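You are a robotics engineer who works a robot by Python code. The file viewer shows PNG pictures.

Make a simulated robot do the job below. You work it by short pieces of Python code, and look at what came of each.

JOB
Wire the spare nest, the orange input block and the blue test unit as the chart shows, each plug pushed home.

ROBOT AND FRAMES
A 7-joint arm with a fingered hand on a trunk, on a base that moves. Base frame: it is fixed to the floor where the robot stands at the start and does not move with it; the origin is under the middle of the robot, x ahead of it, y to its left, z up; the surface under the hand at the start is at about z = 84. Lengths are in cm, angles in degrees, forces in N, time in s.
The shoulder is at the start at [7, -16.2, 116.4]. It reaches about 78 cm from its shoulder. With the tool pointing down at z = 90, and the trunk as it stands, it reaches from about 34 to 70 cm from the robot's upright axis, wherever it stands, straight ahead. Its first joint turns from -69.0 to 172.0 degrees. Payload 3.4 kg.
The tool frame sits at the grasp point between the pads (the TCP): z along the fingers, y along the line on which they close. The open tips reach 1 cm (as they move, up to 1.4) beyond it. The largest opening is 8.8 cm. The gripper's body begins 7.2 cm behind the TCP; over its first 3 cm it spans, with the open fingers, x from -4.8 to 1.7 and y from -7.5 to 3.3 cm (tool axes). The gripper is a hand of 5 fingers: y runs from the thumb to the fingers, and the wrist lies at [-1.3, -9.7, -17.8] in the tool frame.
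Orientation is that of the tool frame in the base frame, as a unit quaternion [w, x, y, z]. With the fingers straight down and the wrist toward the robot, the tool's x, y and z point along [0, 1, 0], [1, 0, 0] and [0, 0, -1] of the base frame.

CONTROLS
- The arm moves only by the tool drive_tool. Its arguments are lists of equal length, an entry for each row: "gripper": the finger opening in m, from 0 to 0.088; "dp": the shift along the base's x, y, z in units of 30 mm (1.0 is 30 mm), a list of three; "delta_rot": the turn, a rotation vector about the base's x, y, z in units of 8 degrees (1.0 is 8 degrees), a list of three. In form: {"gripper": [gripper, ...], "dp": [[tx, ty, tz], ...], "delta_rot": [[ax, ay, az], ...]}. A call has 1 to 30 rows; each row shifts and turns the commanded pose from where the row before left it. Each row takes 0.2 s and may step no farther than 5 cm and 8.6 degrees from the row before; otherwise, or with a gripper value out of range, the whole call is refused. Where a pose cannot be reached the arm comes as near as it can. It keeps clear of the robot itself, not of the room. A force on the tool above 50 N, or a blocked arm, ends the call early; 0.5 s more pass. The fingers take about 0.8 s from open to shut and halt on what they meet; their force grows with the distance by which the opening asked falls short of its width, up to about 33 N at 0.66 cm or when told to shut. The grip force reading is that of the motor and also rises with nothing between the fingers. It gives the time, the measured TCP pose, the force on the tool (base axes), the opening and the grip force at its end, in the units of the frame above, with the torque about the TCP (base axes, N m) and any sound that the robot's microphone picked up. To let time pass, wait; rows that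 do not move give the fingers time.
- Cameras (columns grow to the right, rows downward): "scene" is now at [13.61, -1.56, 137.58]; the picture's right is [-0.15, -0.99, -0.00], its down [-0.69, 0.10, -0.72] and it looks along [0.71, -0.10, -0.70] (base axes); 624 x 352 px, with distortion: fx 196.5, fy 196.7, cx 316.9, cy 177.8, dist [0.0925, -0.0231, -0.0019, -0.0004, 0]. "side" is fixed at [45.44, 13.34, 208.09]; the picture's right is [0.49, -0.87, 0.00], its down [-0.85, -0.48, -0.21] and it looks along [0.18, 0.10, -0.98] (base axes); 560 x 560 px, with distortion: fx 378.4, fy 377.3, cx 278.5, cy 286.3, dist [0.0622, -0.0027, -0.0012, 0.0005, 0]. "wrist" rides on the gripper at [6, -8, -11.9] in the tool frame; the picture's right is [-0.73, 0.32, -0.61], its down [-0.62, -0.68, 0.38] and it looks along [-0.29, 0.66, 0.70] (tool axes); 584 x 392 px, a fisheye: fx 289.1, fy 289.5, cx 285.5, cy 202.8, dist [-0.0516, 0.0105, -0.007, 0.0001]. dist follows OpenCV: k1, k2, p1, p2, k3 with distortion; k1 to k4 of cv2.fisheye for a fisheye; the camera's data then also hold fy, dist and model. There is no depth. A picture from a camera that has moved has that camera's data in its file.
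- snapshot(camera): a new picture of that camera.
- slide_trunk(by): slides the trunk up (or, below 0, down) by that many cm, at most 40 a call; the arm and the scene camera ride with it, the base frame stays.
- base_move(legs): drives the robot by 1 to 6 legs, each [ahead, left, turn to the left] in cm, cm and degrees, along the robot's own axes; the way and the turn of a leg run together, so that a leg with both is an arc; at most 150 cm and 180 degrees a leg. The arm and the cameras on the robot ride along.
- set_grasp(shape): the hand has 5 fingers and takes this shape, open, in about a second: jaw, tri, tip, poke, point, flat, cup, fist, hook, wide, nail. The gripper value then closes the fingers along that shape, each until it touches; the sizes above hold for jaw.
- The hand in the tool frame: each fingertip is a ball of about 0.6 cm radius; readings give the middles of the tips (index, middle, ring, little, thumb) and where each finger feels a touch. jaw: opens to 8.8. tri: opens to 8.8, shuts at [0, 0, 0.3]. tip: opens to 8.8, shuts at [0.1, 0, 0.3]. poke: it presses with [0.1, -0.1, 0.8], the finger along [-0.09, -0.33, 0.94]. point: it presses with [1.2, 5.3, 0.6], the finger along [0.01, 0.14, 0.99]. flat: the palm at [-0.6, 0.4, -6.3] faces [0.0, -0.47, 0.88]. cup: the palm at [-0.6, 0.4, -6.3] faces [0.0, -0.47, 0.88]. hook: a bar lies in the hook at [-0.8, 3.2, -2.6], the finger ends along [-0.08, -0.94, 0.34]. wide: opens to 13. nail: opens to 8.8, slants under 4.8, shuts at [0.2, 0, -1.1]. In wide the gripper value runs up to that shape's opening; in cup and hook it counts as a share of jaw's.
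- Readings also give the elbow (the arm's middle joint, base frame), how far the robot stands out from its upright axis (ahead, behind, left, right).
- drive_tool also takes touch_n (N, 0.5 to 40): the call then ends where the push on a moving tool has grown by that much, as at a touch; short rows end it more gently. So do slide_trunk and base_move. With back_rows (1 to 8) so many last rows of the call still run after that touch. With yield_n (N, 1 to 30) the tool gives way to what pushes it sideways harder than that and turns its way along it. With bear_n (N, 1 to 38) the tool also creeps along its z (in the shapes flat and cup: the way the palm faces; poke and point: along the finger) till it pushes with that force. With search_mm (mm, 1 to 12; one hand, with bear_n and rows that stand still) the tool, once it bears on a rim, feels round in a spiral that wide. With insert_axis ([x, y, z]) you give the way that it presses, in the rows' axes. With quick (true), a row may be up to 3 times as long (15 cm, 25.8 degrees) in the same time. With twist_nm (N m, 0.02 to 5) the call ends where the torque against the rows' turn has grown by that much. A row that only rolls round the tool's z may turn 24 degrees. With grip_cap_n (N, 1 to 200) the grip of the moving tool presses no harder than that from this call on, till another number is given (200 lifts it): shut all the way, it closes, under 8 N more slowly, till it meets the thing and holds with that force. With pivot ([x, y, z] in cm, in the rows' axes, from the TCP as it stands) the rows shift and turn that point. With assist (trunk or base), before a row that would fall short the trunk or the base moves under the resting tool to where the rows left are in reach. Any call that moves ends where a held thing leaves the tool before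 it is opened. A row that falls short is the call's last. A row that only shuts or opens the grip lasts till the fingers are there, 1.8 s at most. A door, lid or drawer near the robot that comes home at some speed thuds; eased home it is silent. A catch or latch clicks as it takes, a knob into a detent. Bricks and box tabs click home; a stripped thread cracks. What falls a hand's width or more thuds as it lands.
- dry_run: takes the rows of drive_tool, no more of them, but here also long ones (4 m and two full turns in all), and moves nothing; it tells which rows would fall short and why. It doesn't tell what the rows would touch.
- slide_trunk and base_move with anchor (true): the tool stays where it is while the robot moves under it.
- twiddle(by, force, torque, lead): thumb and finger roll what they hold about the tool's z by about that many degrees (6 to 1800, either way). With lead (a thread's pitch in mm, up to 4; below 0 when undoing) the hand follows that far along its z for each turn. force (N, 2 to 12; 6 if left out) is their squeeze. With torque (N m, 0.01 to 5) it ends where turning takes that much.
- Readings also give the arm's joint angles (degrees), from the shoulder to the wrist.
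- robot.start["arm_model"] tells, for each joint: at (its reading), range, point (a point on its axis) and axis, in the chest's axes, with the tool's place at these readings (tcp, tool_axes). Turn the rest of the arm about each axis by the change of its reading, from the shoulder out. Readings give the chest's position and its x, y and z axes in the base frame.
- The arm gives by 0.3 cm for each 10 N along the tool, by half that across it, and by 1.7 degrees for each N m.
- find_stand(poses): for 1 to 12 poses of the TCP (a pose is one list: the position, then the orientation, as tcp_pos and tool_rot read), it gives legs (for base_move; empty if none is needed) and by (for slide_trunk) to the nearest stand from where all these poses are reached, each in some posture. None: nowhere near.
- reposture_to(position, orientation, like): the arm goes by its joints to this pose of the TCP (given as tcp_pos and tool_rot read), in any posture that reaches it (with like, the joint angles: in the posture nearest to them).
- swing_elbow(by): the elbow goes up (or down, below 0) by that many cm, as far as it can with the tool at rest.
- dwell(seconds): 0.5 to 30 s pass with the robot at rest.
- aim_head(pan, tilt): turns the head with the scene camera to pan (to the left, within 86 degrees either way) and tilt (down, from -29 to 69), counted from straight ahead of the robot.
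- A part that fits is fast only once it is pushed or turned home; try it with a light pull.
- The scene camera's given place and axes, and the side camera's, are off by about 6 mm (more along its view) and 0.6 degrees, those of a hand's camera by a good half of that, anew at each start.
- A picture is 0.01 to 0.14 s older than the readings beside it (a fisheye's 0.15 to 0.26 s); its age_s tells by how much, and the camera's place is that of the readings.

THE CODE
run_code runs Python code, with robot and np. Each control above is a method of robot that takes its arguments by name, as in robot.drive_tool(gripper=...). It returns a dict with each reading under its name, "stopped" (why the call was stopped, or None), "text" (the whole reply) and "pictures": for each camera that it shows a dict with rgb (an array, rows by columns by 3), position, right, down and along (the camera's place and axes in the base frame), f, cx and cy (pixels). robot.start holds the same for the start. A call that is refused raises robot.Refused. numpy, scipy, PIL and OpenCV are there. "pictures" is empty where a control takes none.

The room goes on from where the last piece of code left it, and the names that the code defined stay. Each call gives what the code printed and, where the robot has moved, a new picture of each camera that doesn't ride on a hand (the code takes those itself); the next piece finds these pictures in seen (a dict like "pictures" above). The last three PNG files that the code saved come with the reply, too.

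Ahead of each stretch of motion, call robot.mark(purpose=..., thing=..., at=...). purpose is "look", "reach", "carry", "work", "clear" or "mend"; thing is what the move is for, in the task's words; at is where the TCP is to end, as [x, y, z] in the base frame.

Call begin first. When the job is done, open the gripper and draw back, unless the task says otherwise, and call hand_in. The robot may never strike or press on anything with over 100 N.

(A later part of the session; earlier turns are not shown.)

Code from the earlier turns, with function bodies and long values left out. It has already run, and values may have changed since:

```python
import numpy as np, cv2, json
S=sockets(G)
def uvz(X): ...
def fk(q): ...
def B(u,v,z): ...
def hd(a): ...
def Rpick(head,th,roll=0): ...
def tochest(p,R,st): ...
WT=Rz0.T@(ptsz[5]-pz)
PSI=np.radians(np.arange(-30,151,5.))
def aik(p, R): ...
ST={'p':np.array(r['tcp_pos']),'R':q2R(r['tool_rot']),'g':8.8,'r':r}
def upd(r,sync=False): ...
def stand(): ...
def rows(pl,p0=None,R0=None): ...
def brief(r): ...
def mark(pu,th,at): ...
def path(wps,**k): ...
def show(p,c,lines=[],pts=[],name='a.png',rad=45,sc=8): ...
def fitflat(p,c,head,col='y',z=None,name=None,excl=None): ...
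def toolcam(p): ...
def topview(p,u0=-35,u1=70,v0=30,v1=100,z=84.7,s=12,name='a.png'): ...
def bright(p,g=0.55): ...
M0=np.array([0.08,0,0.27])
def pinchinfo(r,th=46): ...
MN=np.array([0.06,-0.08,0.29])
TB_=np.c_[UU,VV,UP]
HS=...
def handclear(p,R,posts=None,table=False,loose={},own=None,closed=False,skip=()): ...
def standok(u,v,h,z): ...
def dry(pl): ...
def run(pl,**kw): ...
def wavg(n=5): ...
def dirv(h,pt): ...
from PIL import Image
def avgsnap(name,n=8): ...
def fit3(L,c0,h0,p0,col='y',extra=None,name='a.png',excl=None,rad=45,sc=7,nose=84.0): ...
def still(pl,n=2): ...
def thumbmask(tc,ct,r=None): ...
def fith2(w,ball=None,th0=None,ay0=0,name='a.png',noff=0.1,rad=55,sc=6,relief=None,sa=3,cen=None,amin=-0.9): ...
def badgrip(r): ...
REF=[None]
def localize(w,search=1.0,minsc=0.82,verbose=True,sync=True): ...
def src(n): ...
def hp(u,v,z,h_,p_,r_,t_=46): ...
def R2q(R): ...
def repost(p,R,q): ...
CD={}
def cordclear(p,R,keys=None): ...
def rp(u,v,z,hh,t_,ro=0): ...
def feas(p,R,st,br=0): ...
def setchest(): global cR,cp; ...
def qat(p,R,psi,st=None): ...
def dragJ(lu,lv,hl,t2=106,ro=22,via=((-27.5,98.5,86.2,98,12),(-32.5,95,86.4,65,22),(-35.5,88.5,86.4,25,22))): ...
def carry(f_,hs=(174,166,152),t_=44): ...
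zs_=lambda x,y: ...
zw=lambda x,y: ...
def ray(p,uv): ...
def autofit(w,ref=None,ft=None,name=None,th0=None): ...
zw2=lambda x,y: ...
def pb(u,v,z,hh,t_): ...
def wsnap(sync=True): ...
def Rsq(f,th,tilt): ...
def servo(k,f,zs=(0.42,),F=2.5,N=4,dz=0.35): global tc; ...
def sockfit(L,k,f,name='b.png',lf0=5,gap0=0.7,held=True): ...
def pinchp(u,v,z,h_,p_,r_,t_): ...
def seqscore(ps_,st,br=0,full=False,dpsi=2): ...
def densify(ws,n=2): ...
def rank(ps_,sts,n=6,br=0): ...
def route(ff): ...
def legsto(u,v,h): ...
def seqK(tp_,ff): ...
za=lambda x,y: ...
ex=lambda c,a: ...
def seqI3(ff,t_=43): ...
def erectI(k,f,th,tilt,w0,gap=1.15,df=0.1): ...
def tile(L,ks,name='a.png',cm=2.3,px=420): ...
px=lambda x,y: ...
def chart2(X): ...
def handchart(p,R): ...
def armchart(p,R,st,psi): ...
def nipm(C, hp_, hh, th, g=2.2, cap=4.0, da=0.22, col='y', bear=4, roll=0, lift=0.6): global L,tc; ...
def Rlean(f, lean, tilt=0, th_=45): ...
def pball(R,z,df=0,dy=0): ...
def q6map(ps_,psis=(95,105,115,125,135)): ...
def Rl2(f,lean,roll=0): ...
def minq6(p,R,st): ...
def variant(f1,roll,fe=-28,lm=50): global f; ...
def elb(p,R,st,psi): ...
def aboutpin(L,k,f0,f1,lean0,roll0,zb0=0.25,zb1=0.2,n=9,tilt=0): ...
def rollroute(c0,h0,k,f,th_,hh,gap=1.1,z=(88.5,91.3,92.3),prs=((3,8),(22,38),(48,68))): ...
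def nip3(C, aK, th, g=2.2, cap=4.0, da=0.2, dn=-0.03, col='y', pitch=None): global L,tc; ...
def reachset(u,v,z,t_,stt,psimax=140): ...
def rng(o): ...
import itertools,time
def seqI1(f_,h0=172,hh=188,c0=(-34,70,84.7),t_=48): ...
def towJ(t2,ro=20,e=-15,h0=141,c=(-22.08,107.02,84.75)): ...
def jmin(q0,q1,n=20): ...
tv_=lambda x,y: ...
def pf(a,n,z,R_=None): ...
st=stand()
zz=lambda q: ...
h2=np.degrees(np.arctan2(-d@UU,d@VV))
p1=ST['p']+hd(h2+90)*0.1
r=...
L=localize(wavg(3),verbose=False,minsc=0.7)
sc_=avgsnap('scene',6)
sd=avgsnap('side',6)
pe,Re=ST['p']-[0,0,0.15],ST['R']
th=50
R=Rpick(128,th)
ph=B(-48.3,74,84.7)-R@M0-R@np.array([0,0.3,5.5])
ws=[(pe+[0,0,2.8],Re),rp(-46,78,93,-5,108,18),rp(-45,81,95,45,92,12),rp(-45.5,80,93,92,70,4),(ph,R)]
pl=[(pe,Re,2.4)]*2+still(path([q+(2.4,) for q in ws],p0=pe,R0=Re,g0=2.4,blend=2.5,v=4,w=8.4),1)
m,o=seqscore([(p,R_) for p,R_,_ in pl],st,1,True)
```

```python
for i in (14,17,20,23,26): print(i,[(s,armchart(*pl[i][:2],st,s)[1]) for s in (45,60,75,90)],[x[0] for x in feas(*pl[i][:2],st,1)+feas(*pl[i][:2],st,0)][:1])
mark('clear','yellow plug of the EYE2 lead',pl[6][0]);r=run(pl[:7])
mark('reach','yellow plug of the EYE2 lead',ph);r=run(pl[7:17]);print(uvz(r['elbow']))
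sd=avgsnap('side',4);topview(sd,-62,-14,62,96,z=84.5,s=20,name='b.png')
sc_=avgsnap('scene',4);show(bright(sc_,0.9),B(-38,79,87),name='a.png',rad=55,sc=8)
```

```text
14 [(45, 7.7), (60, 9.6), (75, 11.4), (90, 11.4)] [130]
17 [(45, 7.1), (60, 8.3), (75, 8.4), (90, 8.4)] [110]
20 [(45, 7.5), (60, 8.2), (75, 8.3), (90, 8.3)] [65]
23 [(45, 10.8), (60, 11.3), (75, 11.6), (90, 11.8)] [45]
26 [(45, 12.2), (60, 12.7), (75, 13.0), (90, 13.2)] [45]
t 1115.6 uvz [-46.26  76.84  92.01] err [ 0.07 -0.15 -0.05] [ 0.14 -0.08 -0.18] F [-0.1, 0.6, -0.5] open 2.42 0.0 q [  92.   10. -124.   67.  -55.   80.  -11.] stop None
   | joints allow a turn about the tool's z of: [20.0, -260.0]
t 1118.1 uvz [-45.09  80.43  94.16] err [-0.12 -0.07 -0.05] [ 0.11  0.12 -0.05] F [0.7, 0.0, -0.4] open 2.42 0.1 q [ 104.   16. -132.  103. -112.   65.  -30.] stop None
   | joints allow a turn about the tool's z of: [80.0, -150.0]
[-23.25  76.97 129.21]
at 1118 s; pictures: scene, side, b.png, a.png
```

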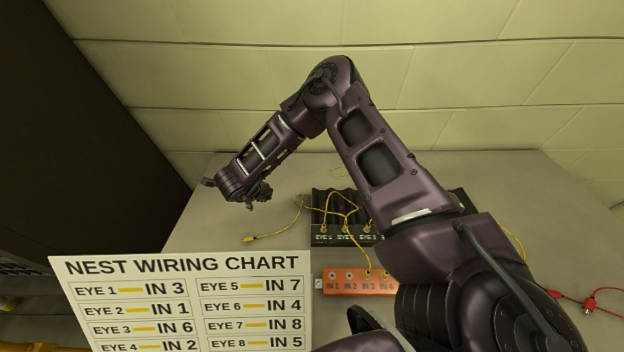

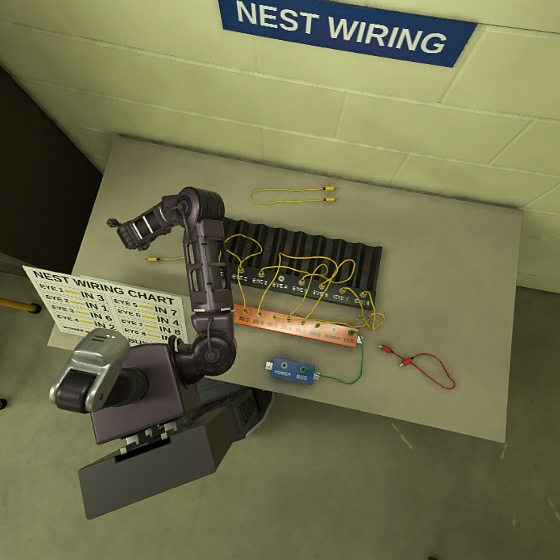

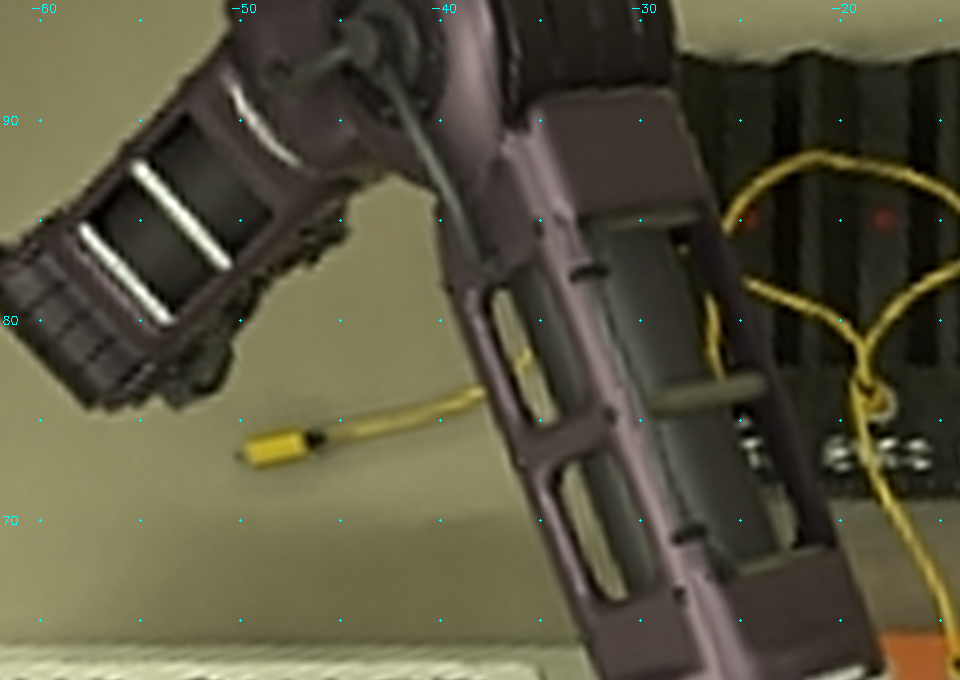

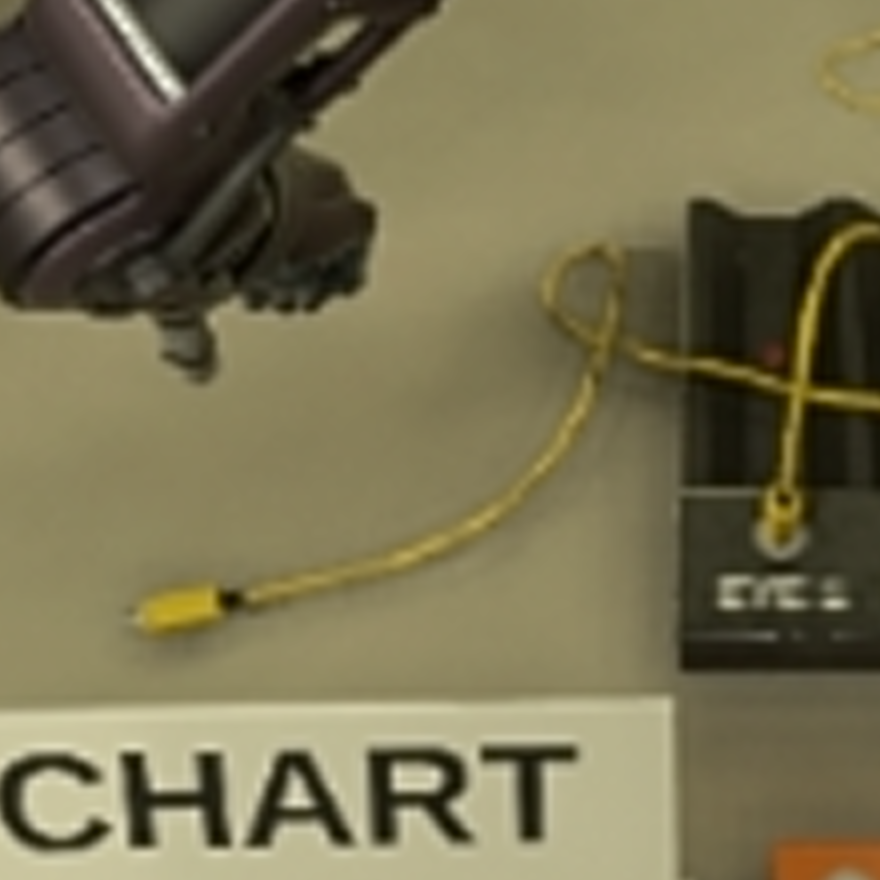

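```python
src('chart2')
C,h,e=fitflat(sd,B(-48.2,73.6,84.65),101);print(uvz(C),h,e)
for t_ in (48,54):
  for hh in (101,106,111,116):
    R=Rpick(hh,t_);p=C-R@MN;print(t_,hh,handchart(p,R),[(s,armchart(p,R,st,s)[1]) for s in (75,100,125)],uvz(p+R@WT).round(1))
R=Rpick(106,50);print(feas(C-R@MN,R,st,0)[::3]);print(feas(C-R@MN,R,st,1)[::3])
for t_ in (46,50):
  for f_ in (-10,-15,-20,-25):
    R=Rsq(f_,t_,0);p=S['I1']+[0,0,1.2]-R@M0;print(t_,f_,handchart(p,R),[(s,armchart(p,R,st,s)[1]) for s in (45,75,100)],[x[0] for x in feas(p,R,st,0)][::3],uvz(p+R@WT).round(1))
```

```text
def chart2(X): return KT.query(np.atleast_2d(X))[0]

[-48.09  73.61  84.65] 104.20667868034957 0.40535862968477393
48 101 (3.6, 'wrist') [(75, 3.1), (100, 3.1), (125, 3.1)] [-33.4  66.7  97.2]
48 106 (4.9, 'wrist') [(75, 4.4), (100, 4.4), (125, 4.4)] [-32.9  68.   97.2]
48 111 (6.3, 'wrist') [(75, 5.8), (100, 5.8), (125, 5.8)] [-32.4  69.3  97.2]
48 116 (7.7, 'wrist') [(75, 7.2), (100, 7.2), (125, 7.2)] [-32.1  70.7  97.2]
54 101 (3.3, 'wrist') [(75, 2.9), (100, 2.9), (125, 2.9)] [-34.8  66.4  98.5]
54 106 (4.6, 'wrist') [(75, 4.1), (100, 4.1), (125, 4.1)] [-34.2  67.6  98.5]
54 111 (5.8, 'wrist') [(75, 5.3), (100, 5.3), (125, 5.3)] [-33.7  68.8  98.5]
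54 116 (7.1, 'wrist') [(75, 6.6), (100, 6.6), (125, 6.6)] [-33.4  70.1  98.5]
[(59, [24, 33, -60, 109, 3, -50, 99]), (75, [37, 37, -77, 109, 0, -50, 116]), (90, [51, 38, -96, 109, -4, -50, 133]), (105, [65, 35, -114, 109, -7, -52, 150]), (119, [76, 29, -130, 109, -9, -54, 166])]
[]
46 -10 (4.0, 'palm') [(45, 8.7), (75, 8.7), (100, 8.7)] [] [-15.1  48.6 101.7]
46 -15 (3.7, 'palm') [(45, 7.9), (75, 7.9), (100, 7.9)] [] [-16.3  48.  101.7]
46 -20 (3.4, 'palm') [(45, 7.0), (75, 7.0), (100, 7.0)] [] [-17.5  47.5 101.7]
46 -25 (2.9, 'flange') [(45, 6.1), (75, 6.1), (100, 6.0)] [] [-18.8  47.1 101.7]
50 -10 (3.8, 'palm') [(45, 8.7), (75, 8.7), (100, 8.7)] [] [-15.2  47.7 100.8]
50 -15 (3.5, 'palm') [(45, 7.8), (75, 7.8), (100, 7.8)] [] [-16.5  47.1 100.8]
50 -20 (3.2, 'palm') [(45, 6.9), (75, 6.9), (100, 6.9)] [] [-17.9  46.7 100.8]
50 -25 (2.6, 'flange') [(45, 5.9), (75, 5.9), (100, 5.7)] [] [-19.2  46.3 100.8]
at 1118 s; pictures: none, as the robot has not moved
```

```python
def routeJ(f_,t_=48,h0=106,c=(-48.1,73.6)):
    hh=f_+180;Rh=Rsq(f_,t_,0)
    return [hp(c[0],c[1],84.72,h0,0,0,t_),hp(-45,71.5,87.5,h0+18,5,0,t_),hp(-38,69,90,148,20,0,t_),hp(-31,66.5,91.3,hh+2,42,0,t_),hp(-25.5,63.8,91.5,hh+1,68,0,t_),(S['I1']+[0,0,2.6]-Rh@M0,Rh),(S['I1']+[0,0,1.2]-Rh@M0,Rh)]
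ws=routeJ(-18);print([(handchart(p,R),cordclear(p,R,['K1','K']),handclear(p,R,closed=True)) for p,R in ws])
ps=densify(ws,3);res=[]
for s in itertools.product(range(-36,1,6),(10,14,18,22,26),(10,20,30,40,50),(124,128,132)):
    if not standok(*s): continue
    for br in (0,1):
        m=seqscore(ps,s,br)
        if m>5: res.append((round(m,1),s,br))
res.sort(reverse=True)
for m,s,br in res[:10]:
    _,o=seqscore(ps,s,br,True);print(m,s,br,min(min(armchart(p,R,s,x[0])[:2]) for (p,R),x in zip(ps,o)),o[0],o[9],o[-1])
```

```text
[((4.9, 'wrist'), [], (2.4, 'wrist/7')), ((6.1, 'cam'), [], (2.7, 'cam/7')), ((4.5, 'cam'), [], (0.4, 'cam/7')), ((1.9, 'cam'), [], (1.6, 'cam/7')), ((2.7, 'flange'), [], (-1.0, 'imcp/7')), ((2.9, 'palm'), [], (0.6, 'ipip/7')), ((3.4, 'palm'), [], (0.5, 'itip/0'))]
26.9 (-30, 14, 40, 132) 0 -0.6 (80, [35, 43, -66, 57, 114, -4, 5]) (80, [3, 69, -29, 97, 82, -34, -28]) (90, [-34, 62, -21, 115, -42, -43, 45])
26.0 (-30, 10, 40, 128) 0 -1.3 (85, [45, 45, -74, 54, 129, -8, -4]) (85, [23, 75, -47, 92, 95, -35, -34]) (100, [-31, 75, -24, 117, -35, -45, 51])
26.0 (-36, 14, 30, 132) 0 -2.1 (75, [37, 38, -64, 54, 122, -12, -11]) (75, [14, 64, -35, 92, 87, -42, -40]) (75, [-36, 53, -8, 111, -30, -24, 21])
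25.6 (-36, 14, 20, 128) 0 -1.1 (90, [53, 32, -88, 57, 122, -8, 2]) (90, [58, 63, -84, 93, 96, -36, -35]) (90, [-3, 69, -45, 117, -27, -35, 30])
24.7 (-36, 18, 30, 132) 0 0.1 (80, [34, 43, -68, 68, 72, -5, 42]) (80, [5, 68, -33, 102, 81, -37, -32]) (95, [-35, 64, -25, 116, -50, -38, 48])
24.0 (-36, 18, 20, 132) 0 -0.5 (90, [47, 32, -88, 60, 126, -2, -6]) (70, [22, 56, -43, 98, 76, -47, -33]) (65, [-28, 47, -15, 115, -18, -24, -2])
23.6 (-24, 14, 50, 132) 0 0.4 (75, [29, 45, -56, 57, 60, -4, 59]) (75, [-14, 66, -9, 100, 73, -36, -18]) (80, [-40, 54, -13, 117, -39, -48, 39])
23.5 (-36, 14, 30, 128) 0 -0.4 (90, [47, 46, -82, 66, 109, -4, 16]) (90, [39, 75, -66, 98, 97, -33, -36]) (95, [-37, 70, -16, 119, -37, -36, 42])
23.5 (-36, 10, 30, 124) 0 -1.3 (95, [58, 46, -91, 62, 137, -9, -5]) (75, [30, 70, -42, 92, 95, -49, -39]) (80, [-40, 64, 4, 120, -8, -29, 11])
22.5 (-36, 10, 20, 124) 0 -2.2 (95, [62, 30, -94, 51, 139, -14, -9]) (95, [76, 60, -99, 86, 110, -37, -43]) (95, [20, 76, -63, 118, -18, -35, 32])
at 1118 s; pictures: none, as the robot has not moved
```

```python
def cordmin(p,R,keys):
    Hs=HS.copy();Hs[[0,4],1]*=0.5;Hs[[1,5],1]*=0.7;X=(p+Hs[:,:3]@R.T)@TB_;m=99
    for q in keys:
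        P_=CD[q][:,:3];t=np.linspace(0,len(P_)-1,30);P_=np.stack([np.interp(t,range(len(P_)),P_[:,i]) for i in range(3)],1)
        m=min(m,(np.linalg.norm(X[:,None]-P_[None],axis=2).min(1)-Hs[:,3]-0.17).min())
    return m
def routeJ(x,f_=-15,t_=48,h0=106,c=(-48.1,73.6)):
    hh=f_+180;Rh=Rsq(f_,t_,0)
    return [hp(c[0],c[1],84.72,h0,0,0,t_),hp(-45.5,72,87.5,h0+18,4,0,t_),hp(x[0],x[1],x[2],x[3],x[4],0,t_),hp(x[5],x[6],x[7],x[8],x[9],0,t_),hp(x[10],x[11],x[12],hh+2,x[13],0,t_),(S['I1']+[0,0,2.7]-Rh@M0,Rh),(S['I1']+[0,0,1.2]-Rh@M0,Rh)]
x0=np.array([-38,69,91,155,15,-29,66.5,92,172,32,-23.5,63.5,91.5,60.]);sc0=np.array([3,2,2,10,10,3,2,2,8,10,2,1.5,1.5,10])
def cst(z):
    ps=densify(routeJ(x0+z*sc0),4)[4:-6];c1=min(handchart(p,R)[0] for p,R in ps);c2=min(cordmin(p,R,['K1','K','D']) for p,R in ps)
    return -min(c1,4.5)-min(c2,1.0)+0.08*(z@z)
rs=np.random.RandomState(1);zb0=np.zeros(14);cb=cst(zb0)
for i in range(500):
    z=zb0+rs.randn(14)*0.25*(rs.rand(14)<0.4);c_=cst(z)
    if c_<cb: zb0,cb=z,c_
xJ=x0+zb0*sc0;print(xJ.round(1),cb)
ws=routeJ(xJ);ps=densify(ws,3);print([(handchart(p,R)[0],round(cordmin(p,R,['K1','K','D']),1)) for p,R in ps])
res=[]
for s in itertools.product(range(-36,1,4),(10,14,18,22,26),(10,20,30,40,50),(128,132,136)):
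    if not standok(*s): continue
    for br in (0,):
        m,o=seqscore(ps,s,br,True)
        if m>8: res.append((round(min(m/4,min(min(armchart(p,R,s,x[0]-15)[:2]) for (p,R),x in zip(ps,o))),1),round(m),s,o[0],o[9],o[-1]))
for x in sorted(res,reverse=True)[:8]: print(x)
```

```text
[-38.   69.   91.  155.7  13.7 -29.   66.3  91.7 172.   31.4 -23.   63.8  91.2  56.9] -5.477076444189696
[(4.9, np.float64(7.1)), (6.4, np.float64(6.1)), (6.8, np.float64(5.3)), (6.8, np.float64(4.7)), (6.7, np.float64(3.5)), (6.8, np.float64(3.5)), (6.1, np.float64(4.1)), (4.8, np.float64(3.7)), (4.6, np.float64(4.2)), (6.0, np.float64(5.4)), (6.5, np.float64(6.1)), (6.6, np.float64(6.7)), (6.4, np.float64(6.3)), (5.0, np.float64(6.5)), (3.9, np.float64(6.6)), (3.1, np.float64(6.9)), (3.2, np.float64(6.8)), (3.4, np.float64(6.8)), (3.6, np.float64(6.8))]
(3.1, 14, (-28, 18, 40, 128), (90, [43, 50, -81, 79, -4, -13, 133]), (80, [-2, 73, -21, 102, 100, -46, -38]), (55, [-46, 34, 6, 128, -15, -32, -8]))
(3.1, 14, (-36, 22, 30, 128), (95, [45, 53, -89, 89, -16, -14, 142]), (80, [-6, 73, -18, 106, 101, -49, -45]), (50, [-51, 25, 17, 128, 24, -22, -55]))
(3.1, 12, (-24, 18, 50, 128), (90, [36, 56, -74, 80, -11, -17, 143]), (75, [-29, 68, 9, 104, 95, -46, -33]), (45, [-49, 23, 13, 129, -15, -34, -13]))
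(3.0, 13, (-28, 18, 50, 128), (85, [22, 59, -58, 84, -5, -14, 131]), (70, [-39, 63, 23, 104, 97, -53, -40]), (45, [-53, 16, 23, 128, 3, -25, -32]))
(2.9, 12, (-24, 18, 40, 128), (95, [51, 45, -91, 74, -9, -15, 145]), (70, [7, 65, -22, 101, 90, -52, -30]), (55, [-38, 39, -5, 129, -22, -42, 1]))
(2.9, 12, (-32, 22, 30, 128), (95, [49, 47, -92, 86, -12, -18, 141]), (75, [6, 68, -26, 107, 93, -51, -36]), (50, [-47, 30, 6, 130, -3, -27, -29]))
(2.9, 12, (-36, 26, 30, 132), (85, [28, 48, -73, 88, -18, -15, 133]), (75, [-18, 65, -9, 109, 91, -49, -44]), (35, [-50, 8, 20, 122, 53, -21, -99]))
(2.9, 12, (-36, 22, 40, 128), (90, [23, 62, -66, 93, -17, -14, 140]), (70, [-41, 61, 23, 108, 98, -57, -47]), (40, [-53, 6, 33, 127, 54, -26, -90]))
at 1118 s; pictures: none, as the robot has not moved
```

```python
S2=(-28.5,17.5,40,128.5);print(feas(ST['p'],ST['R'],S2,1)[::2])
mark('reach','yellow plug of the EYE2 lead',C)
r=robot.slide_trunk(by=float(S2[3]-stand()[3]),anchor=True);upd(r,True);brief(r)
r=robot.base_move(legs=legsto(*S2[:3]),anchor=True);upd(r,True);brief(r);st=stand();print(st,uvz(r['elbow']))
th=48;R=Rpick(106,th);ph=C-R@M0-R@np.array([0,0.3,3.5])
pl=still(path([rp(-45.5,78.5,92,88,68,3)+(2.3,),(ph,R,2.3)],blend=2.5,v=4,w=8.4),1);print(len(pl),min(handchart(p,R_) for p,R_,_ in pl),dry(pl))
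pl2=path([q+(0,) for q in routeJ(xJ)],p0=ph,R0=R,blend=2,v=3.6,w=8.4)
print(len(pl2),robot.dry_run(**rows(pl[::2]+pl2))['text'][:300])
```

```text
[(70, [56, 42, -63, 77, -142, 78, -83]), (80, [63, 44, -76, 77, -136, 74, -78]), (90, [71, 45, -90, 77, -130, 69, -73]), (100, [79, 44, -104, 77, -124, 64, -68]), (110, [86, 42, -117, 77, -119, 58, -64]), (119, [92, 39, -129, 77, -114, 52, -61]), (130, [98, 35, -141, 77, -108, 46, -58])]
t 1119.5 uvz [-45.28  80.5   94.04] err [0. 0. 0.] [0. 0. 0.] F [-0.4, 0.0, 0.0] open 2.42 0.0 q [  97.   14. -134.   98. -118.   63.  -28.] stop None
t 1123.5 uvz [-44.93  80.26  94.2 ] err [0. 0. 0.] [0. 0. 0.] F [-0.3, -0.2, 0.1] open 2.42 0.1 q [  97.   36. -139.   78. -110.   47.  -57.] stop None
(np.float64(-28.708543620873492), np.float64(17.08508188942634), np.float64(40.050000000000004), 128.68) [-24.9   63.68 129.91]
10 (5.9, 'wrist') True
20 would fall short: row 14, 15, 16, 17, 18, 19, 20, 21, 22, 23, 24, 25 (row 14: joint 3, 5 at its end (1 is at the shoulder); short by 1.4 cm and 4.0 degrees; another posture of the arm reaches the last pose; with assist the robot looks for a place from which the rows are in reach)
fingertips at the l
at 1124 s; pictures: scene, side
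```

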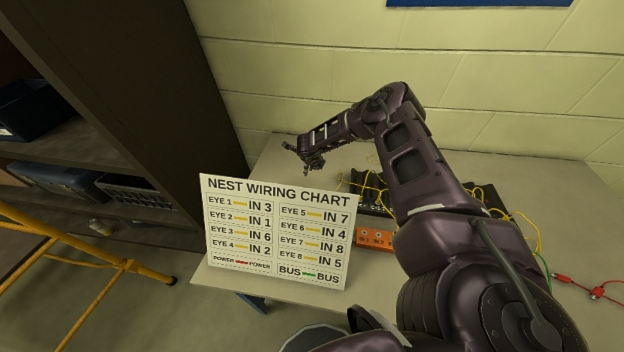

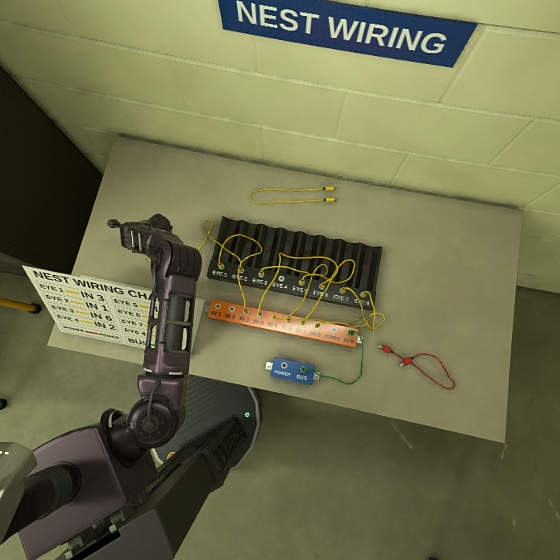

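```python
q0=ST['r']['joint angles']
for back,hh in ((3.5,106),(6,108),(8,110)):
    R_=Rpick(hh,th);p_=C-R_@M0-R_@np.array([0,0.3,back])
    for psi,q1 in feas(p_,R_,st,0):
        if psi in (55,65,75,85): print(back,psi,q1,jmin(q0,q1),armchart(p_,R_,st,psi)[:2])
R_=Rpick(106,th);p_=C-R_@MN;print([(psi,armchart(p_,R_,st,psi)[1],q) for psi,q in feas(p_,R_,st,0) if psi in (45,55,65,75,85)])
```

```text
3.5 55 [15, 43, -29, 82, 51, -25, 50] ((-1.6, 'palm/7'), [], np.float64(-3.4), 100, np.float64(78.0)) (10.9, 2.9)
3.5 65 [20, 48, -40, 82, 47, -20, 62] ((-1.0, 'cam/7'), [], np.float64(-2.1), 100, np.float64(78.0)) (11.2, 3.2)
3.5 75 [27, 52, -54, 82, 38, -15, 79] ((-1.4, 'cam/7'), [], np.float64(-1.4), 100, np.float64(78.0)) (11.1, 3.4)
3.5 85 [36, 55, -69, 82, 19, -12, 106] ((-1.4, 'cam/7'), [], np.float64(-0.5), 100, np.float64(78.0)) (10.8, 3.4)
6 55 [14, 46, -25, 84, 59, -28, 42] ((-1.0, 'lpip/7'), [], np.float64(-2.6), 102, np.float64(79.0)) (12.1, 3.9)
6 65 [19, 51, -37, 84, 58, -22, 51] ((-0.3, 'palm/7'), [], np.float64(-1.8), 102, np.float64(79.0)) (12.5, 4.2)
6 75 [26, 56, -50, 84, 54, -16, 63] ((0.2, 'cam/7'), [], np.float64(-0.8), 102, np.float64(79.0)) (12.5, 4.4)
6 85 [35, 59, -66, 84, 39, -11, 85] ((-0.2, 'cam/7'), [], np.float64(0.3), 102, np.float64(79.0)) (12.4, 4.4)
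8 55 [13, 48, -23, 84, 67, -30, 35] ((-0.4, 'lpip/7'), [], np.float64(-2.1), 103, np.float64(79.0)) (12.8, 4.9)
8 65 [18, 53, -34, 84, 68, -24, 41] ((0.3, 'lpip/7'), [], np.float64(-1.4), 103, np.float64(79.0)) (13.3, 5.1)
8 75 [25, 58, -48, 84, 68, -17, 48] ((1.0, 'palm/7'), [], np.float64(-0.3), 103, np.float64(79.0)) (13.4, 5.2)
8 85 [35, 61, -65, 84, 63, -10, 61] ((0.7, 'cam/7'), [], np.float64(0.8), 102, np.float64(79.0)) (13.4, 5.3)
[(45, 1.2, [16, 34, -24, 75, 51, -27, 40]), (55, 1.8, [19, 39, -34, 75, 49, -22, 51]), (65, 2.2, [24, 44, -46, 75, 44, -17, 64]), (75, 2.5, [30, 47, -59, 75, 32, -13, 85]), (85, 2.5, [38, 49, -73, 75, 9, -10, 116])]
at 1124 s; pictures: none, as the robot has not moved
```

```python
for psi in (125,110,95,80):
    best=[]
    for hh in range(70,150,4):
        for t_ in range(36,90,3):
            R_=Rpick(hh,t_);p_=B(-45,77,90.5)-R_@M0;o=aik(*tochest(p_,R_,st));i=np.abs(np.degrees(PSI)-psi).argmin();best.append((round(abs(o[0][i,5]),1),hh,t_))
    print(psi,sorted(best)[:3])
for t_,hh in ((48,106),(56,110),(60,120)):
    R_=Rpick(hh,t_);p_=C-R_@M0-R_@np.array([0,0.3,4.5]);o=aik(*tochest(p_,R_,st));print(t_,hh,[(int(round(np.degrees(PSI[i]))),o[1][i,[2,4,5,6]].round().astype(int).tolist()) for i in range(19,34,2)])
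```

```text
Traceback (most recent call last):
  File "code635", line 5, in <module>
    R_=Rpick(hh,t_);p_=B(-45,77,90.5)-R_@M0;o=aik(*tochest(p_,R_,st));i=np.abs(np.degrees(PSI)-psi).argmin();best.append((round(abs(o[0][i,5]),1),hh,t_))
                                                                                                                                    ~^^^
TypeError: 'NoneType' object is not subscriptable
at 1124 s; pictures: none, as the robot has not moved
```

```python
for psi in (125,110,95,80):
    best=[]
    for hh in range(70,150,4):
        for t_ in range(36,90,3):
            R_=Rpick(hh,t_);p_=B(-45,77,90.5)-R_@M0;o=aik(*tochest(p_,R_,st));i=np.abs(np.degrees(PSI)-psi).argmin()
            if o is not None: best.append((round(float(abs(o[0][i,5])),1),hh,t_))
    print(psi,sorted(best)[:3])
for t_,hh in ((48,106),(56,110),(60,120)):
    R_=Rpick(hh,t_);p_=C-R_@M0-R_@np.array([0,0.3,4.5]);o=aik(*tochest(p_,R_,st));print(t_,hh,[(int(round(np.degrees(PSI[i]))),o[1][i,[2,4,5,6]].round().astype(int).tolist()) for i in range(19,34,2)])
```

```text
125 [(1.8, 126, 69), (2.2, 126, 66), (2.2, 130, 72)]
110 [(1.8, 118, 57), (2.2, 114, 54), (3.3, 114, 51)]
95 [(2.1, 110, 45), (2.4, 106, 42), (4.1, 110, 48)]
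80 [(1.8, 102, 36), (5.4, 102, 39), (6.2, 106, 39)]
48 106 [(65, [-39, -132, 21, -119]), (75, [-52, -140, 16, -103]), (85, [-68, -158, 12, -77]), (95, [-85, 174, 11, -41]), (105, [-103, 149, 13, -9]), (115, [-120, 136, 18, 12]), (125, [-134, 130, 23, 26]), (135, [-147, 128, 29, 36])]
56 110 [(65, [-42, -134, 29, -121]), (75, [-55, -138, 24, -110]), (85, [-71, -145, 20, -95]), (95, [-88, -158, 16, -74]), (105, [-106, -177, 15, -47]), (115, [-122, 163, 15, -19]), (125, [-136, 148, 19, 4]), (135, [-148, 139, 23, 20])]
60 120 [(65, [-44, -118, 32, -145]), (75, [-57, -116, 26, -138]), (85, [-73, -116, 19, -130]), (95, [-90, -120, 13, -119]), (105, [-106, -136, 8, -95]), (115, [-122, 171, 5, -34]), (125, [-136, 129, 9, 15]), (135, [-148, 118, 15, 33])]
at 1124 s; pictures: none, as the robot has not moved
```

```python
def jmin2(q0,q1,n=14):
    cp=np.array(ST['r']['chest position']);cR=np.array(ST['r']['chest axes']).T;ch=99;hc=99;cm=99
    for s in np.linspace(0,1,n+1):
        q=np.array(q0)*(1-s)+np.array(q1)*s;p,R,pts,_=fk(q);p=cp+cR@p;R=cR@R;pts=cp+pts@cR.T
        X=np.r_[np.linspace(pts[3],pts[5],8),np.linspace(pts[1],pts[3],8)]@TB_
        hc=min(hc,handclear(p,R,table=True)[0]);cm=min(cm,cordmin(p,R,['K1','K','J','D']));ch=min(ch,chart2(X).min()-5.5,handchart(p,R)[0])
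    return round(float(ch),1),hc,round(float(cm),1)
res=[]
for u,v,z,hh,t_ in itertools.product((-46,-42),(79,83,87),(93,97),(100,115),(48,60)):
    R_=Rpick(hh,t_);p_=B(u,v,z)-R_@M0
    for psi,q1 in feas(p_,R_,st,0):
        if psi in (75,90,105) and q1[4]+q1[6]>0:
            m=jmin2(q0,q1);res.append((min(m[0],m[1]+1,m[2]+3),m,(u,v,z,hh,t_),psi,q1))
for x in sorted(res,key=lambda x:-x[0])[:14]: print(x)
```

```text
(7.7, (7.7, 7.3, 11.6), (-46, 83, 97, 115, 60), 105, [81, 54, -112, 69, 108, -15, 29])
(7.7, (7.7, 6.9, 8.9), (-46, 87, 97, 100, 48), 105, [76, 53, -109, 62, 121, -6, 30])
(7.7, (7.7, 7.3, 13.0), (-46, 87, 97, 100, 60), 105, [81, 51, -111, 65, 73, -17, 74])
(7.7, (7.7, 7.3, 11.8), (-46, 87, 97, 115, 60), 90, [70, 49, -90, 51, 115, -27, 9])
(7.7, (7.7, 7.3, 12.1), (-46, 87, 97, 115, 60), 105, [79, 48, -110, 51, 137, -22, -1])
(7.7, (7.7, 7.2, 8.8), (-42, 83, 97, 115, 60), 105, [82, 60, -114, 72, 117, -14, 19])
(7.7, (7.7, 7.1, 6.4), (-42, 87, 93, 115, 60), 105, [71, 50, -106, 47, 151, -22, -18])
(7.7, (7.7, 6.7, 7.0), (-42, 87, 97, 100, 48), 105, [76, 58, -110, 65, 145, -6, 5])
(7.7, (7.7, 7.3, 9.5), (-42, 87, 97, 100, 60), 105, [81, 57, -113, 69, 76, -15, 69])
(7.7, (7.7, 7.3, 7.2), (-42, 87, 97, 115, 48), 90, [64, 53, -86, 45, 149, -33, -19])
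(7.7, (7.7, 7.3, 9.6), (-42, 87, 97, 115, 60), 90, [68, 55, -89, 55, 118, -27, 5])
(7.7, (7.7, 7.3, 9.8), (-42, 87, 97, 115, 60), 105, [79, 54, -111, 55, 142, -22, -7])
(7.6, (7.7, 6.6, 12.6), (-46, 83, 97, 100, 60), 105, [82, 55, -113, 79, 47, -21, 101])
(7.5, (7.5, 7.3, 12.8), (-46, 87, 97, 100, 60), 90, [69, 52, -89, 65, 68, -25, 66])
at 1124 s; pictures: none, as the robot has not moved
```

```python
R_=Rpick(106,58);p_=B(-45.5,86,96.5)-R_@M0;cand=[(psi,q1,jmin2(q0,q1)) for psi,q1 in feas(p_,R_,st,0) if psi in (75,80,85,90)];print(cand)
psi,q1,m=[c_ for c_ in cand if c_[2][0]>5.5][0]
r=repost(p_,R_,q1);print(uvz(r['elbow']))
R=Rpick(106,th);ph=C-R@M0-R@np.array([0,0.3,3.5])
pl=still(path([(B(-45.5,78,90.5)-Rpick(106,52)@M0,Rpick(106,52),2.3),(ph,R,2.3)],blend=2.5,v=4,w=8.4),1);print(len(pl),min(handchart(p,R_) for p,R_,_ in pl),dry(pl))
pl2=path([q+(0,) for q in routeJ(xJ)],p0=ph,R0=R,blend=2,v=3.6,w=8.4)
print(len(pl2),robot.dry_run(**rows(pl+pl2))['text'][:300])
```

```text
[(75, [55, 52, -66, 64, 76, -30, 42], (5.6, 7.2, 10.5)), (80, [59, 53, -73, 64, 79, -27, 43], (6.3, 7.3, 10.7)), (85, [63, 53, -81, 64, 82, -24, 45], (6.7, 7.3, 10.8)), (90, [67, 54, -88, 64, 86, -22, 45], (7.4, 7.3, 10.7))]
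t 1127.4 uvz [-45.32  86.07  96.67] err [0. 0. 0.] [0. 0. 0.] F [-0.4, -0.9, 0.0] open 2.42 0.1 q [ 54.  52. -65.  66.  72. -30.  46.] stop None
[-14.64  61.2  117.75]
8 (6.8, 'wrist') True
20 every row is in reach
fingertips at the last pose, as now bent (base frame): [[52.8, 41.6, 88.2], [50.1, 39.4, 91.6], [50.5, 39.2, 93.2], [50.8, 39.1, 94.2], [52.9, 37.9, 88.3]]
at 1127 s; pictures: scene, side
```

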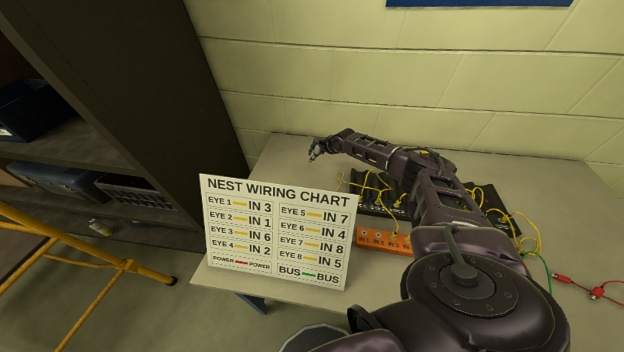

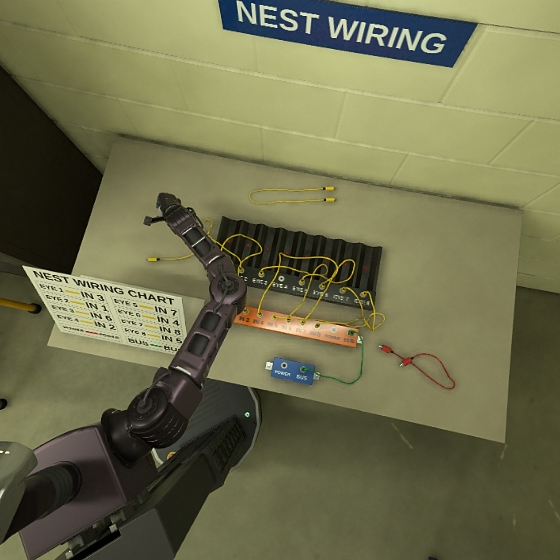

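```python
r=run(pl);REF[0]=None
def foreclear():
    e=uvz(ST['r']['elbow']);w=uvz(ST['p']+ST['R']@WT);t=np.linspace(0,1,20)[:,None];return e.round(),w.round(),round(float(chart2(e*(1-t)+w*t).min()-5),1)
print(foreclear())
L=localize(wavg(4),minsc=0.7);tc=toolcam(L)
C,h,e=fitflat(L,C,104,name='a.png',excl=lambda ct:thumbmask(tc,ct));print(uvz(C),h,e)
fit3(L,C,h,-2,name='b.png',excl=lambda ct:thumbmask(tc,ct),rad=40,sc=10)
sd=avgsnap('side',4);topview(sd,-62,-5,48,96,z=100,s=16,name='c.png')
```

```text
t 1129.9 uvz [-45.62  74.    87.49] err [-0.06  0.08  0.09] [0.17 0.18 0.01] F [0.9, -0.1, 0.2] open 2.26 0.0 q [ 25.  51. -51.  83.  37. -17.  79.] stop None
   | joints allow a turn about the tool's z of: [120.0, -70.0]
(array([-10.,  56., 111.]), array([-31.,  68., 100.]), 3.5)
no rings
[-47.69  73.61  84.65] 101.6429139985631 0.099555875425688
centre [-47.63  73.56  84.76] head 98.9 pitch -4.8 W 1.29 cost 2.2
at 1130 s; pictures: scene, side, a.png, b.png, c.png
```

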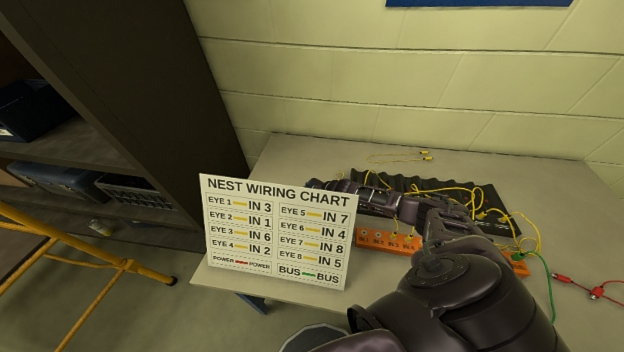

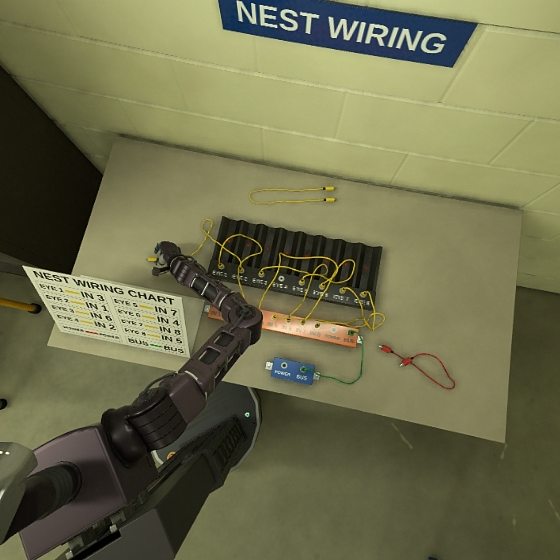

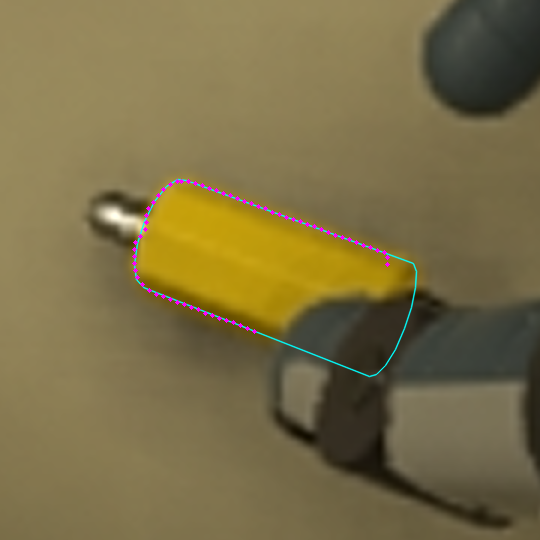

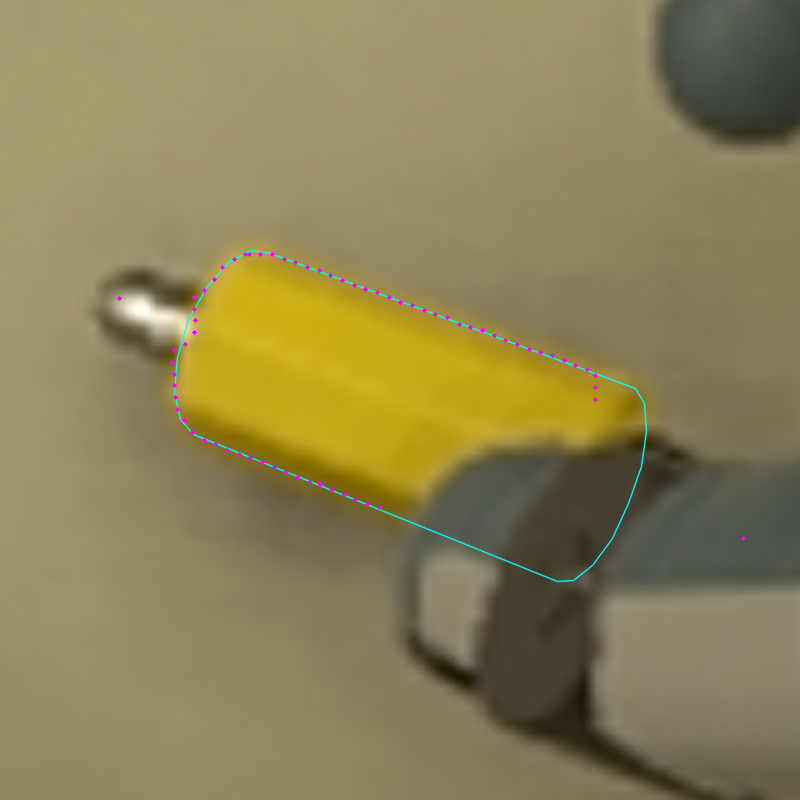

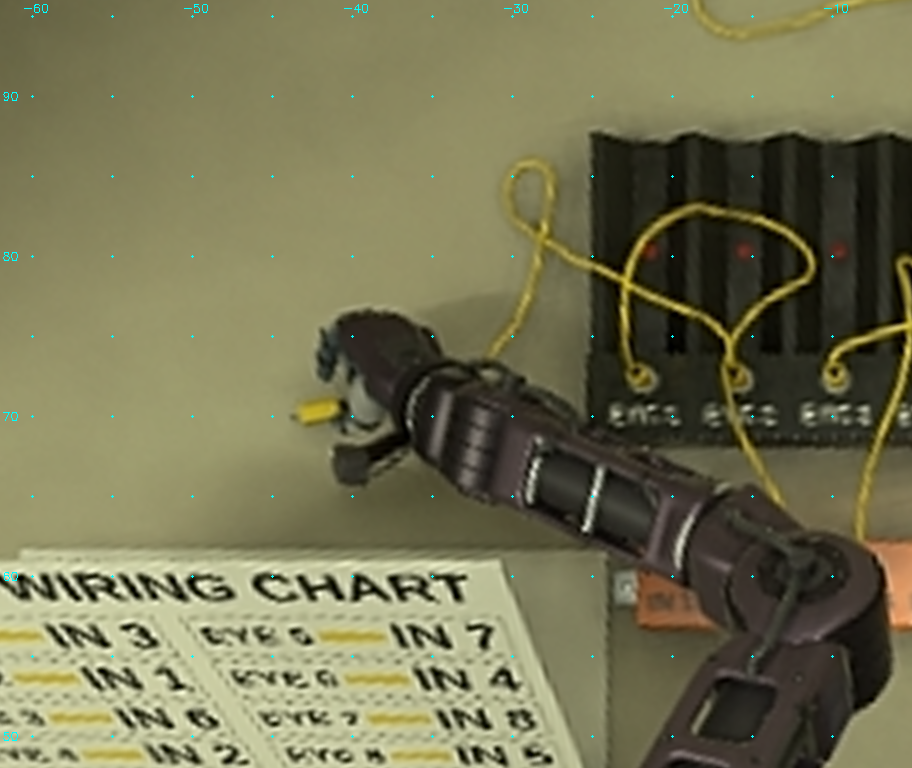

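```python
C=B(-47.66,73.59,84.72);aK=dirv(101.5,-3)
r=nip3(C,aK,th,dn=0.0,da=0.22);print(foreclear())
x=fith2(L,noff=0.05,name='a.png',sc=8)
```

```text
no rings
t 1130.8 uvz [-46.8   73.78  85.53] err [-0.15  0.14 -0.17] [0.05 0.07 0.13] F [-0.7, -0.5, 0.1] open 2.26 0.0 q [ 21.  45. -43.  82.  25. -25.  83.] stop None
   | joints allow a turn about the tool's z of: [120.0, -80.0]
no rings
centre [-47.61  73.3   84.7 ] head 99.6 pitch -2.9 W 1.28 cost 2.8
to go [-0.46 -0.35 -0.67]
t 1131.6 uvz [-46.78  73.45  85.01] err [ 0.01 -0.31 -0.01] [0.05 0.07 0.13] F [0.0, -0.8, 0.9] open 2.25 0.1 q [ 20.  44. -43.  82.  24. -24.  83.] stop None
   | touch: [-, -, -, -, [-0.53, -2.09, 0.96]]
   | joints allow a turn about the tool's z of: [120.0, -80.0]
no rings
left [-0.33 -0.04 -0.14]
t 1133.1 uvz [-47.2   73.49  84.97] err [-0.02  0.08  0.05] [-0.3  -0.02  0.11] F [-0.9, -1.5, 3.0] open 0.59 3.7 q [ 21.  43. -43.  81.  24. -25.  83.] stop None
   | mean force: [-0.35, -0.27, 3.54]
   | touch: [[-0.01, 0.8, 0.52], -, -, -, [0.16, -0.84, 0.39]]
   | joints allow a turn about the tool's z of: [120.0, -80.0]
   index centre f 0.15 y 1.01 a -0.00 contact-centre f 0.10 y -0.21 a 0.10
   thumb centre f -0.01 y -1.13 a 0.06 contact-centre f 0.05 y 0.29 a 0.08
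no rings
(array([-12.,  53., 107.]), array([-33.,  66.,  98.]), 1.5)
in hand c [ 0.17 -0.08  0.55] theta 49.0 ay 0.7 W 1.34 cost 2.0 along 0.22
at 1133 s; pictures: scene, side, a.png
```

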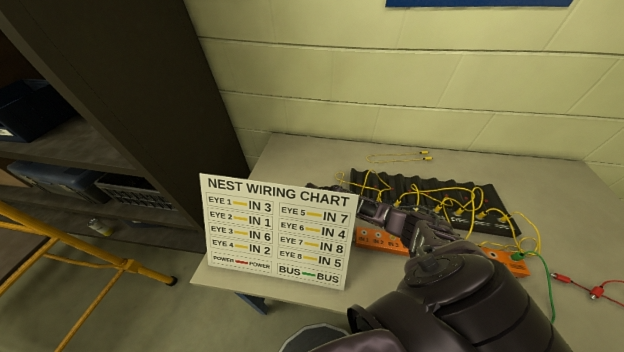

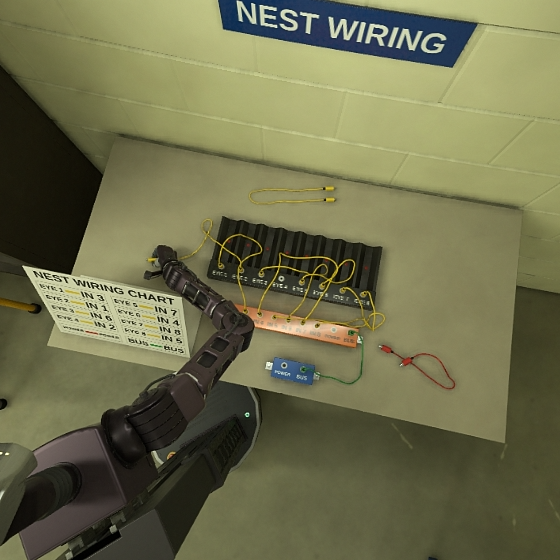

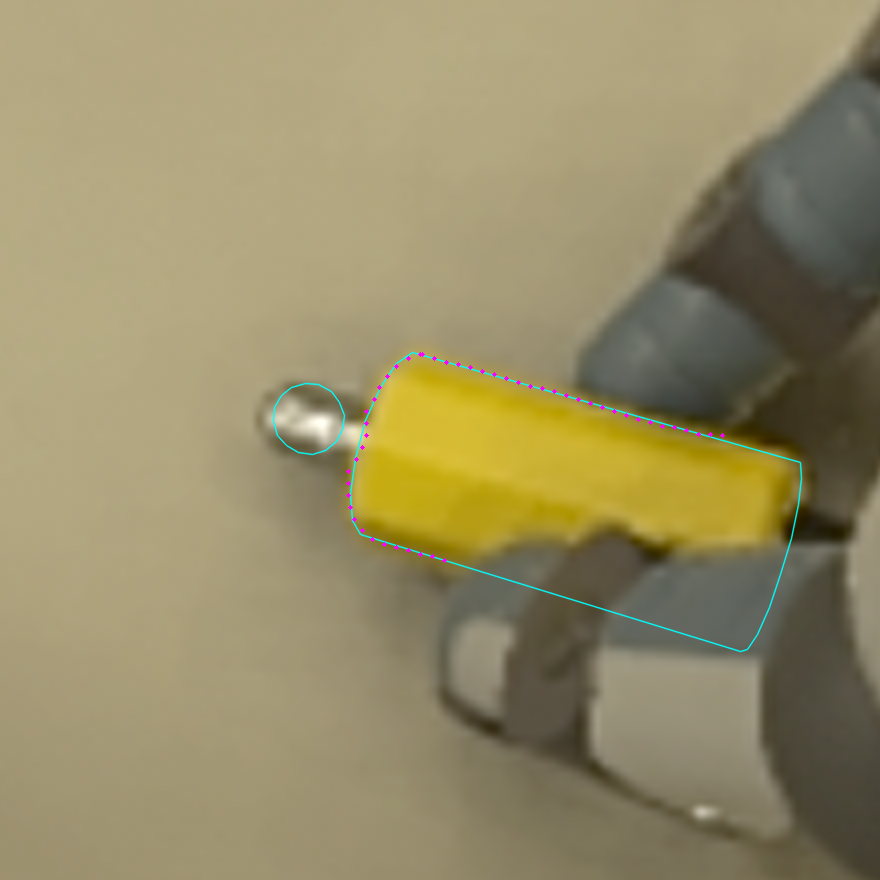

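```python
k='I1';f=-15
mark('carry','yellow plug to IN1',S[k]+[0,0,2.6])
r=run([(ST['p']+[0,0,0.6]+B(0.2,0.1,0),ST['R'],0)]*2,grip_cap_n=4.3);pinchinfo(r,th)
L=localize(wavg(4),verbose=False);tc=toolcam(L);x=fith2(L,noff=0.05,name='a.png',sc=8)
pl=path([q+(0,) for q in routeJ(xJ)[1:]],blend=2,v=3.6,w=8.4);print(len(pl),dry(pl))
```

```text
t 1133.9 uvz [-47.11  73.54  85.46] err [-0.09  0.17 -0.06] [-0.3  -0.02  0.11] F [-0.2, 0.6, 0.3] open 0.62 3.2 q [ 21.  44. -43.  82.  24. -26.  83.] stop None
   | touch: [[0.02, 0.73, 0.4], -, -, -, [0.13, -0.69, 0.3]]
   | joints allow a turn about the tool's z of: [120.0, -80.0]
   index centre f 0.18 y 1.14 a 0.05 contact-centre f -0.04 y -0.41 a -0.01
   thumb centre f -0.00 y -1.05 a 0.08 contact-centre f -0.01 y 0.36 a -0.02
no rings
in hand c [ 0.1  -0.03  0.61] theta 45.0 ay -1.2 W 1.33 cost 3.5 along 0.19
19 True
at 1134 s; pictures: scene, side, a.png
```

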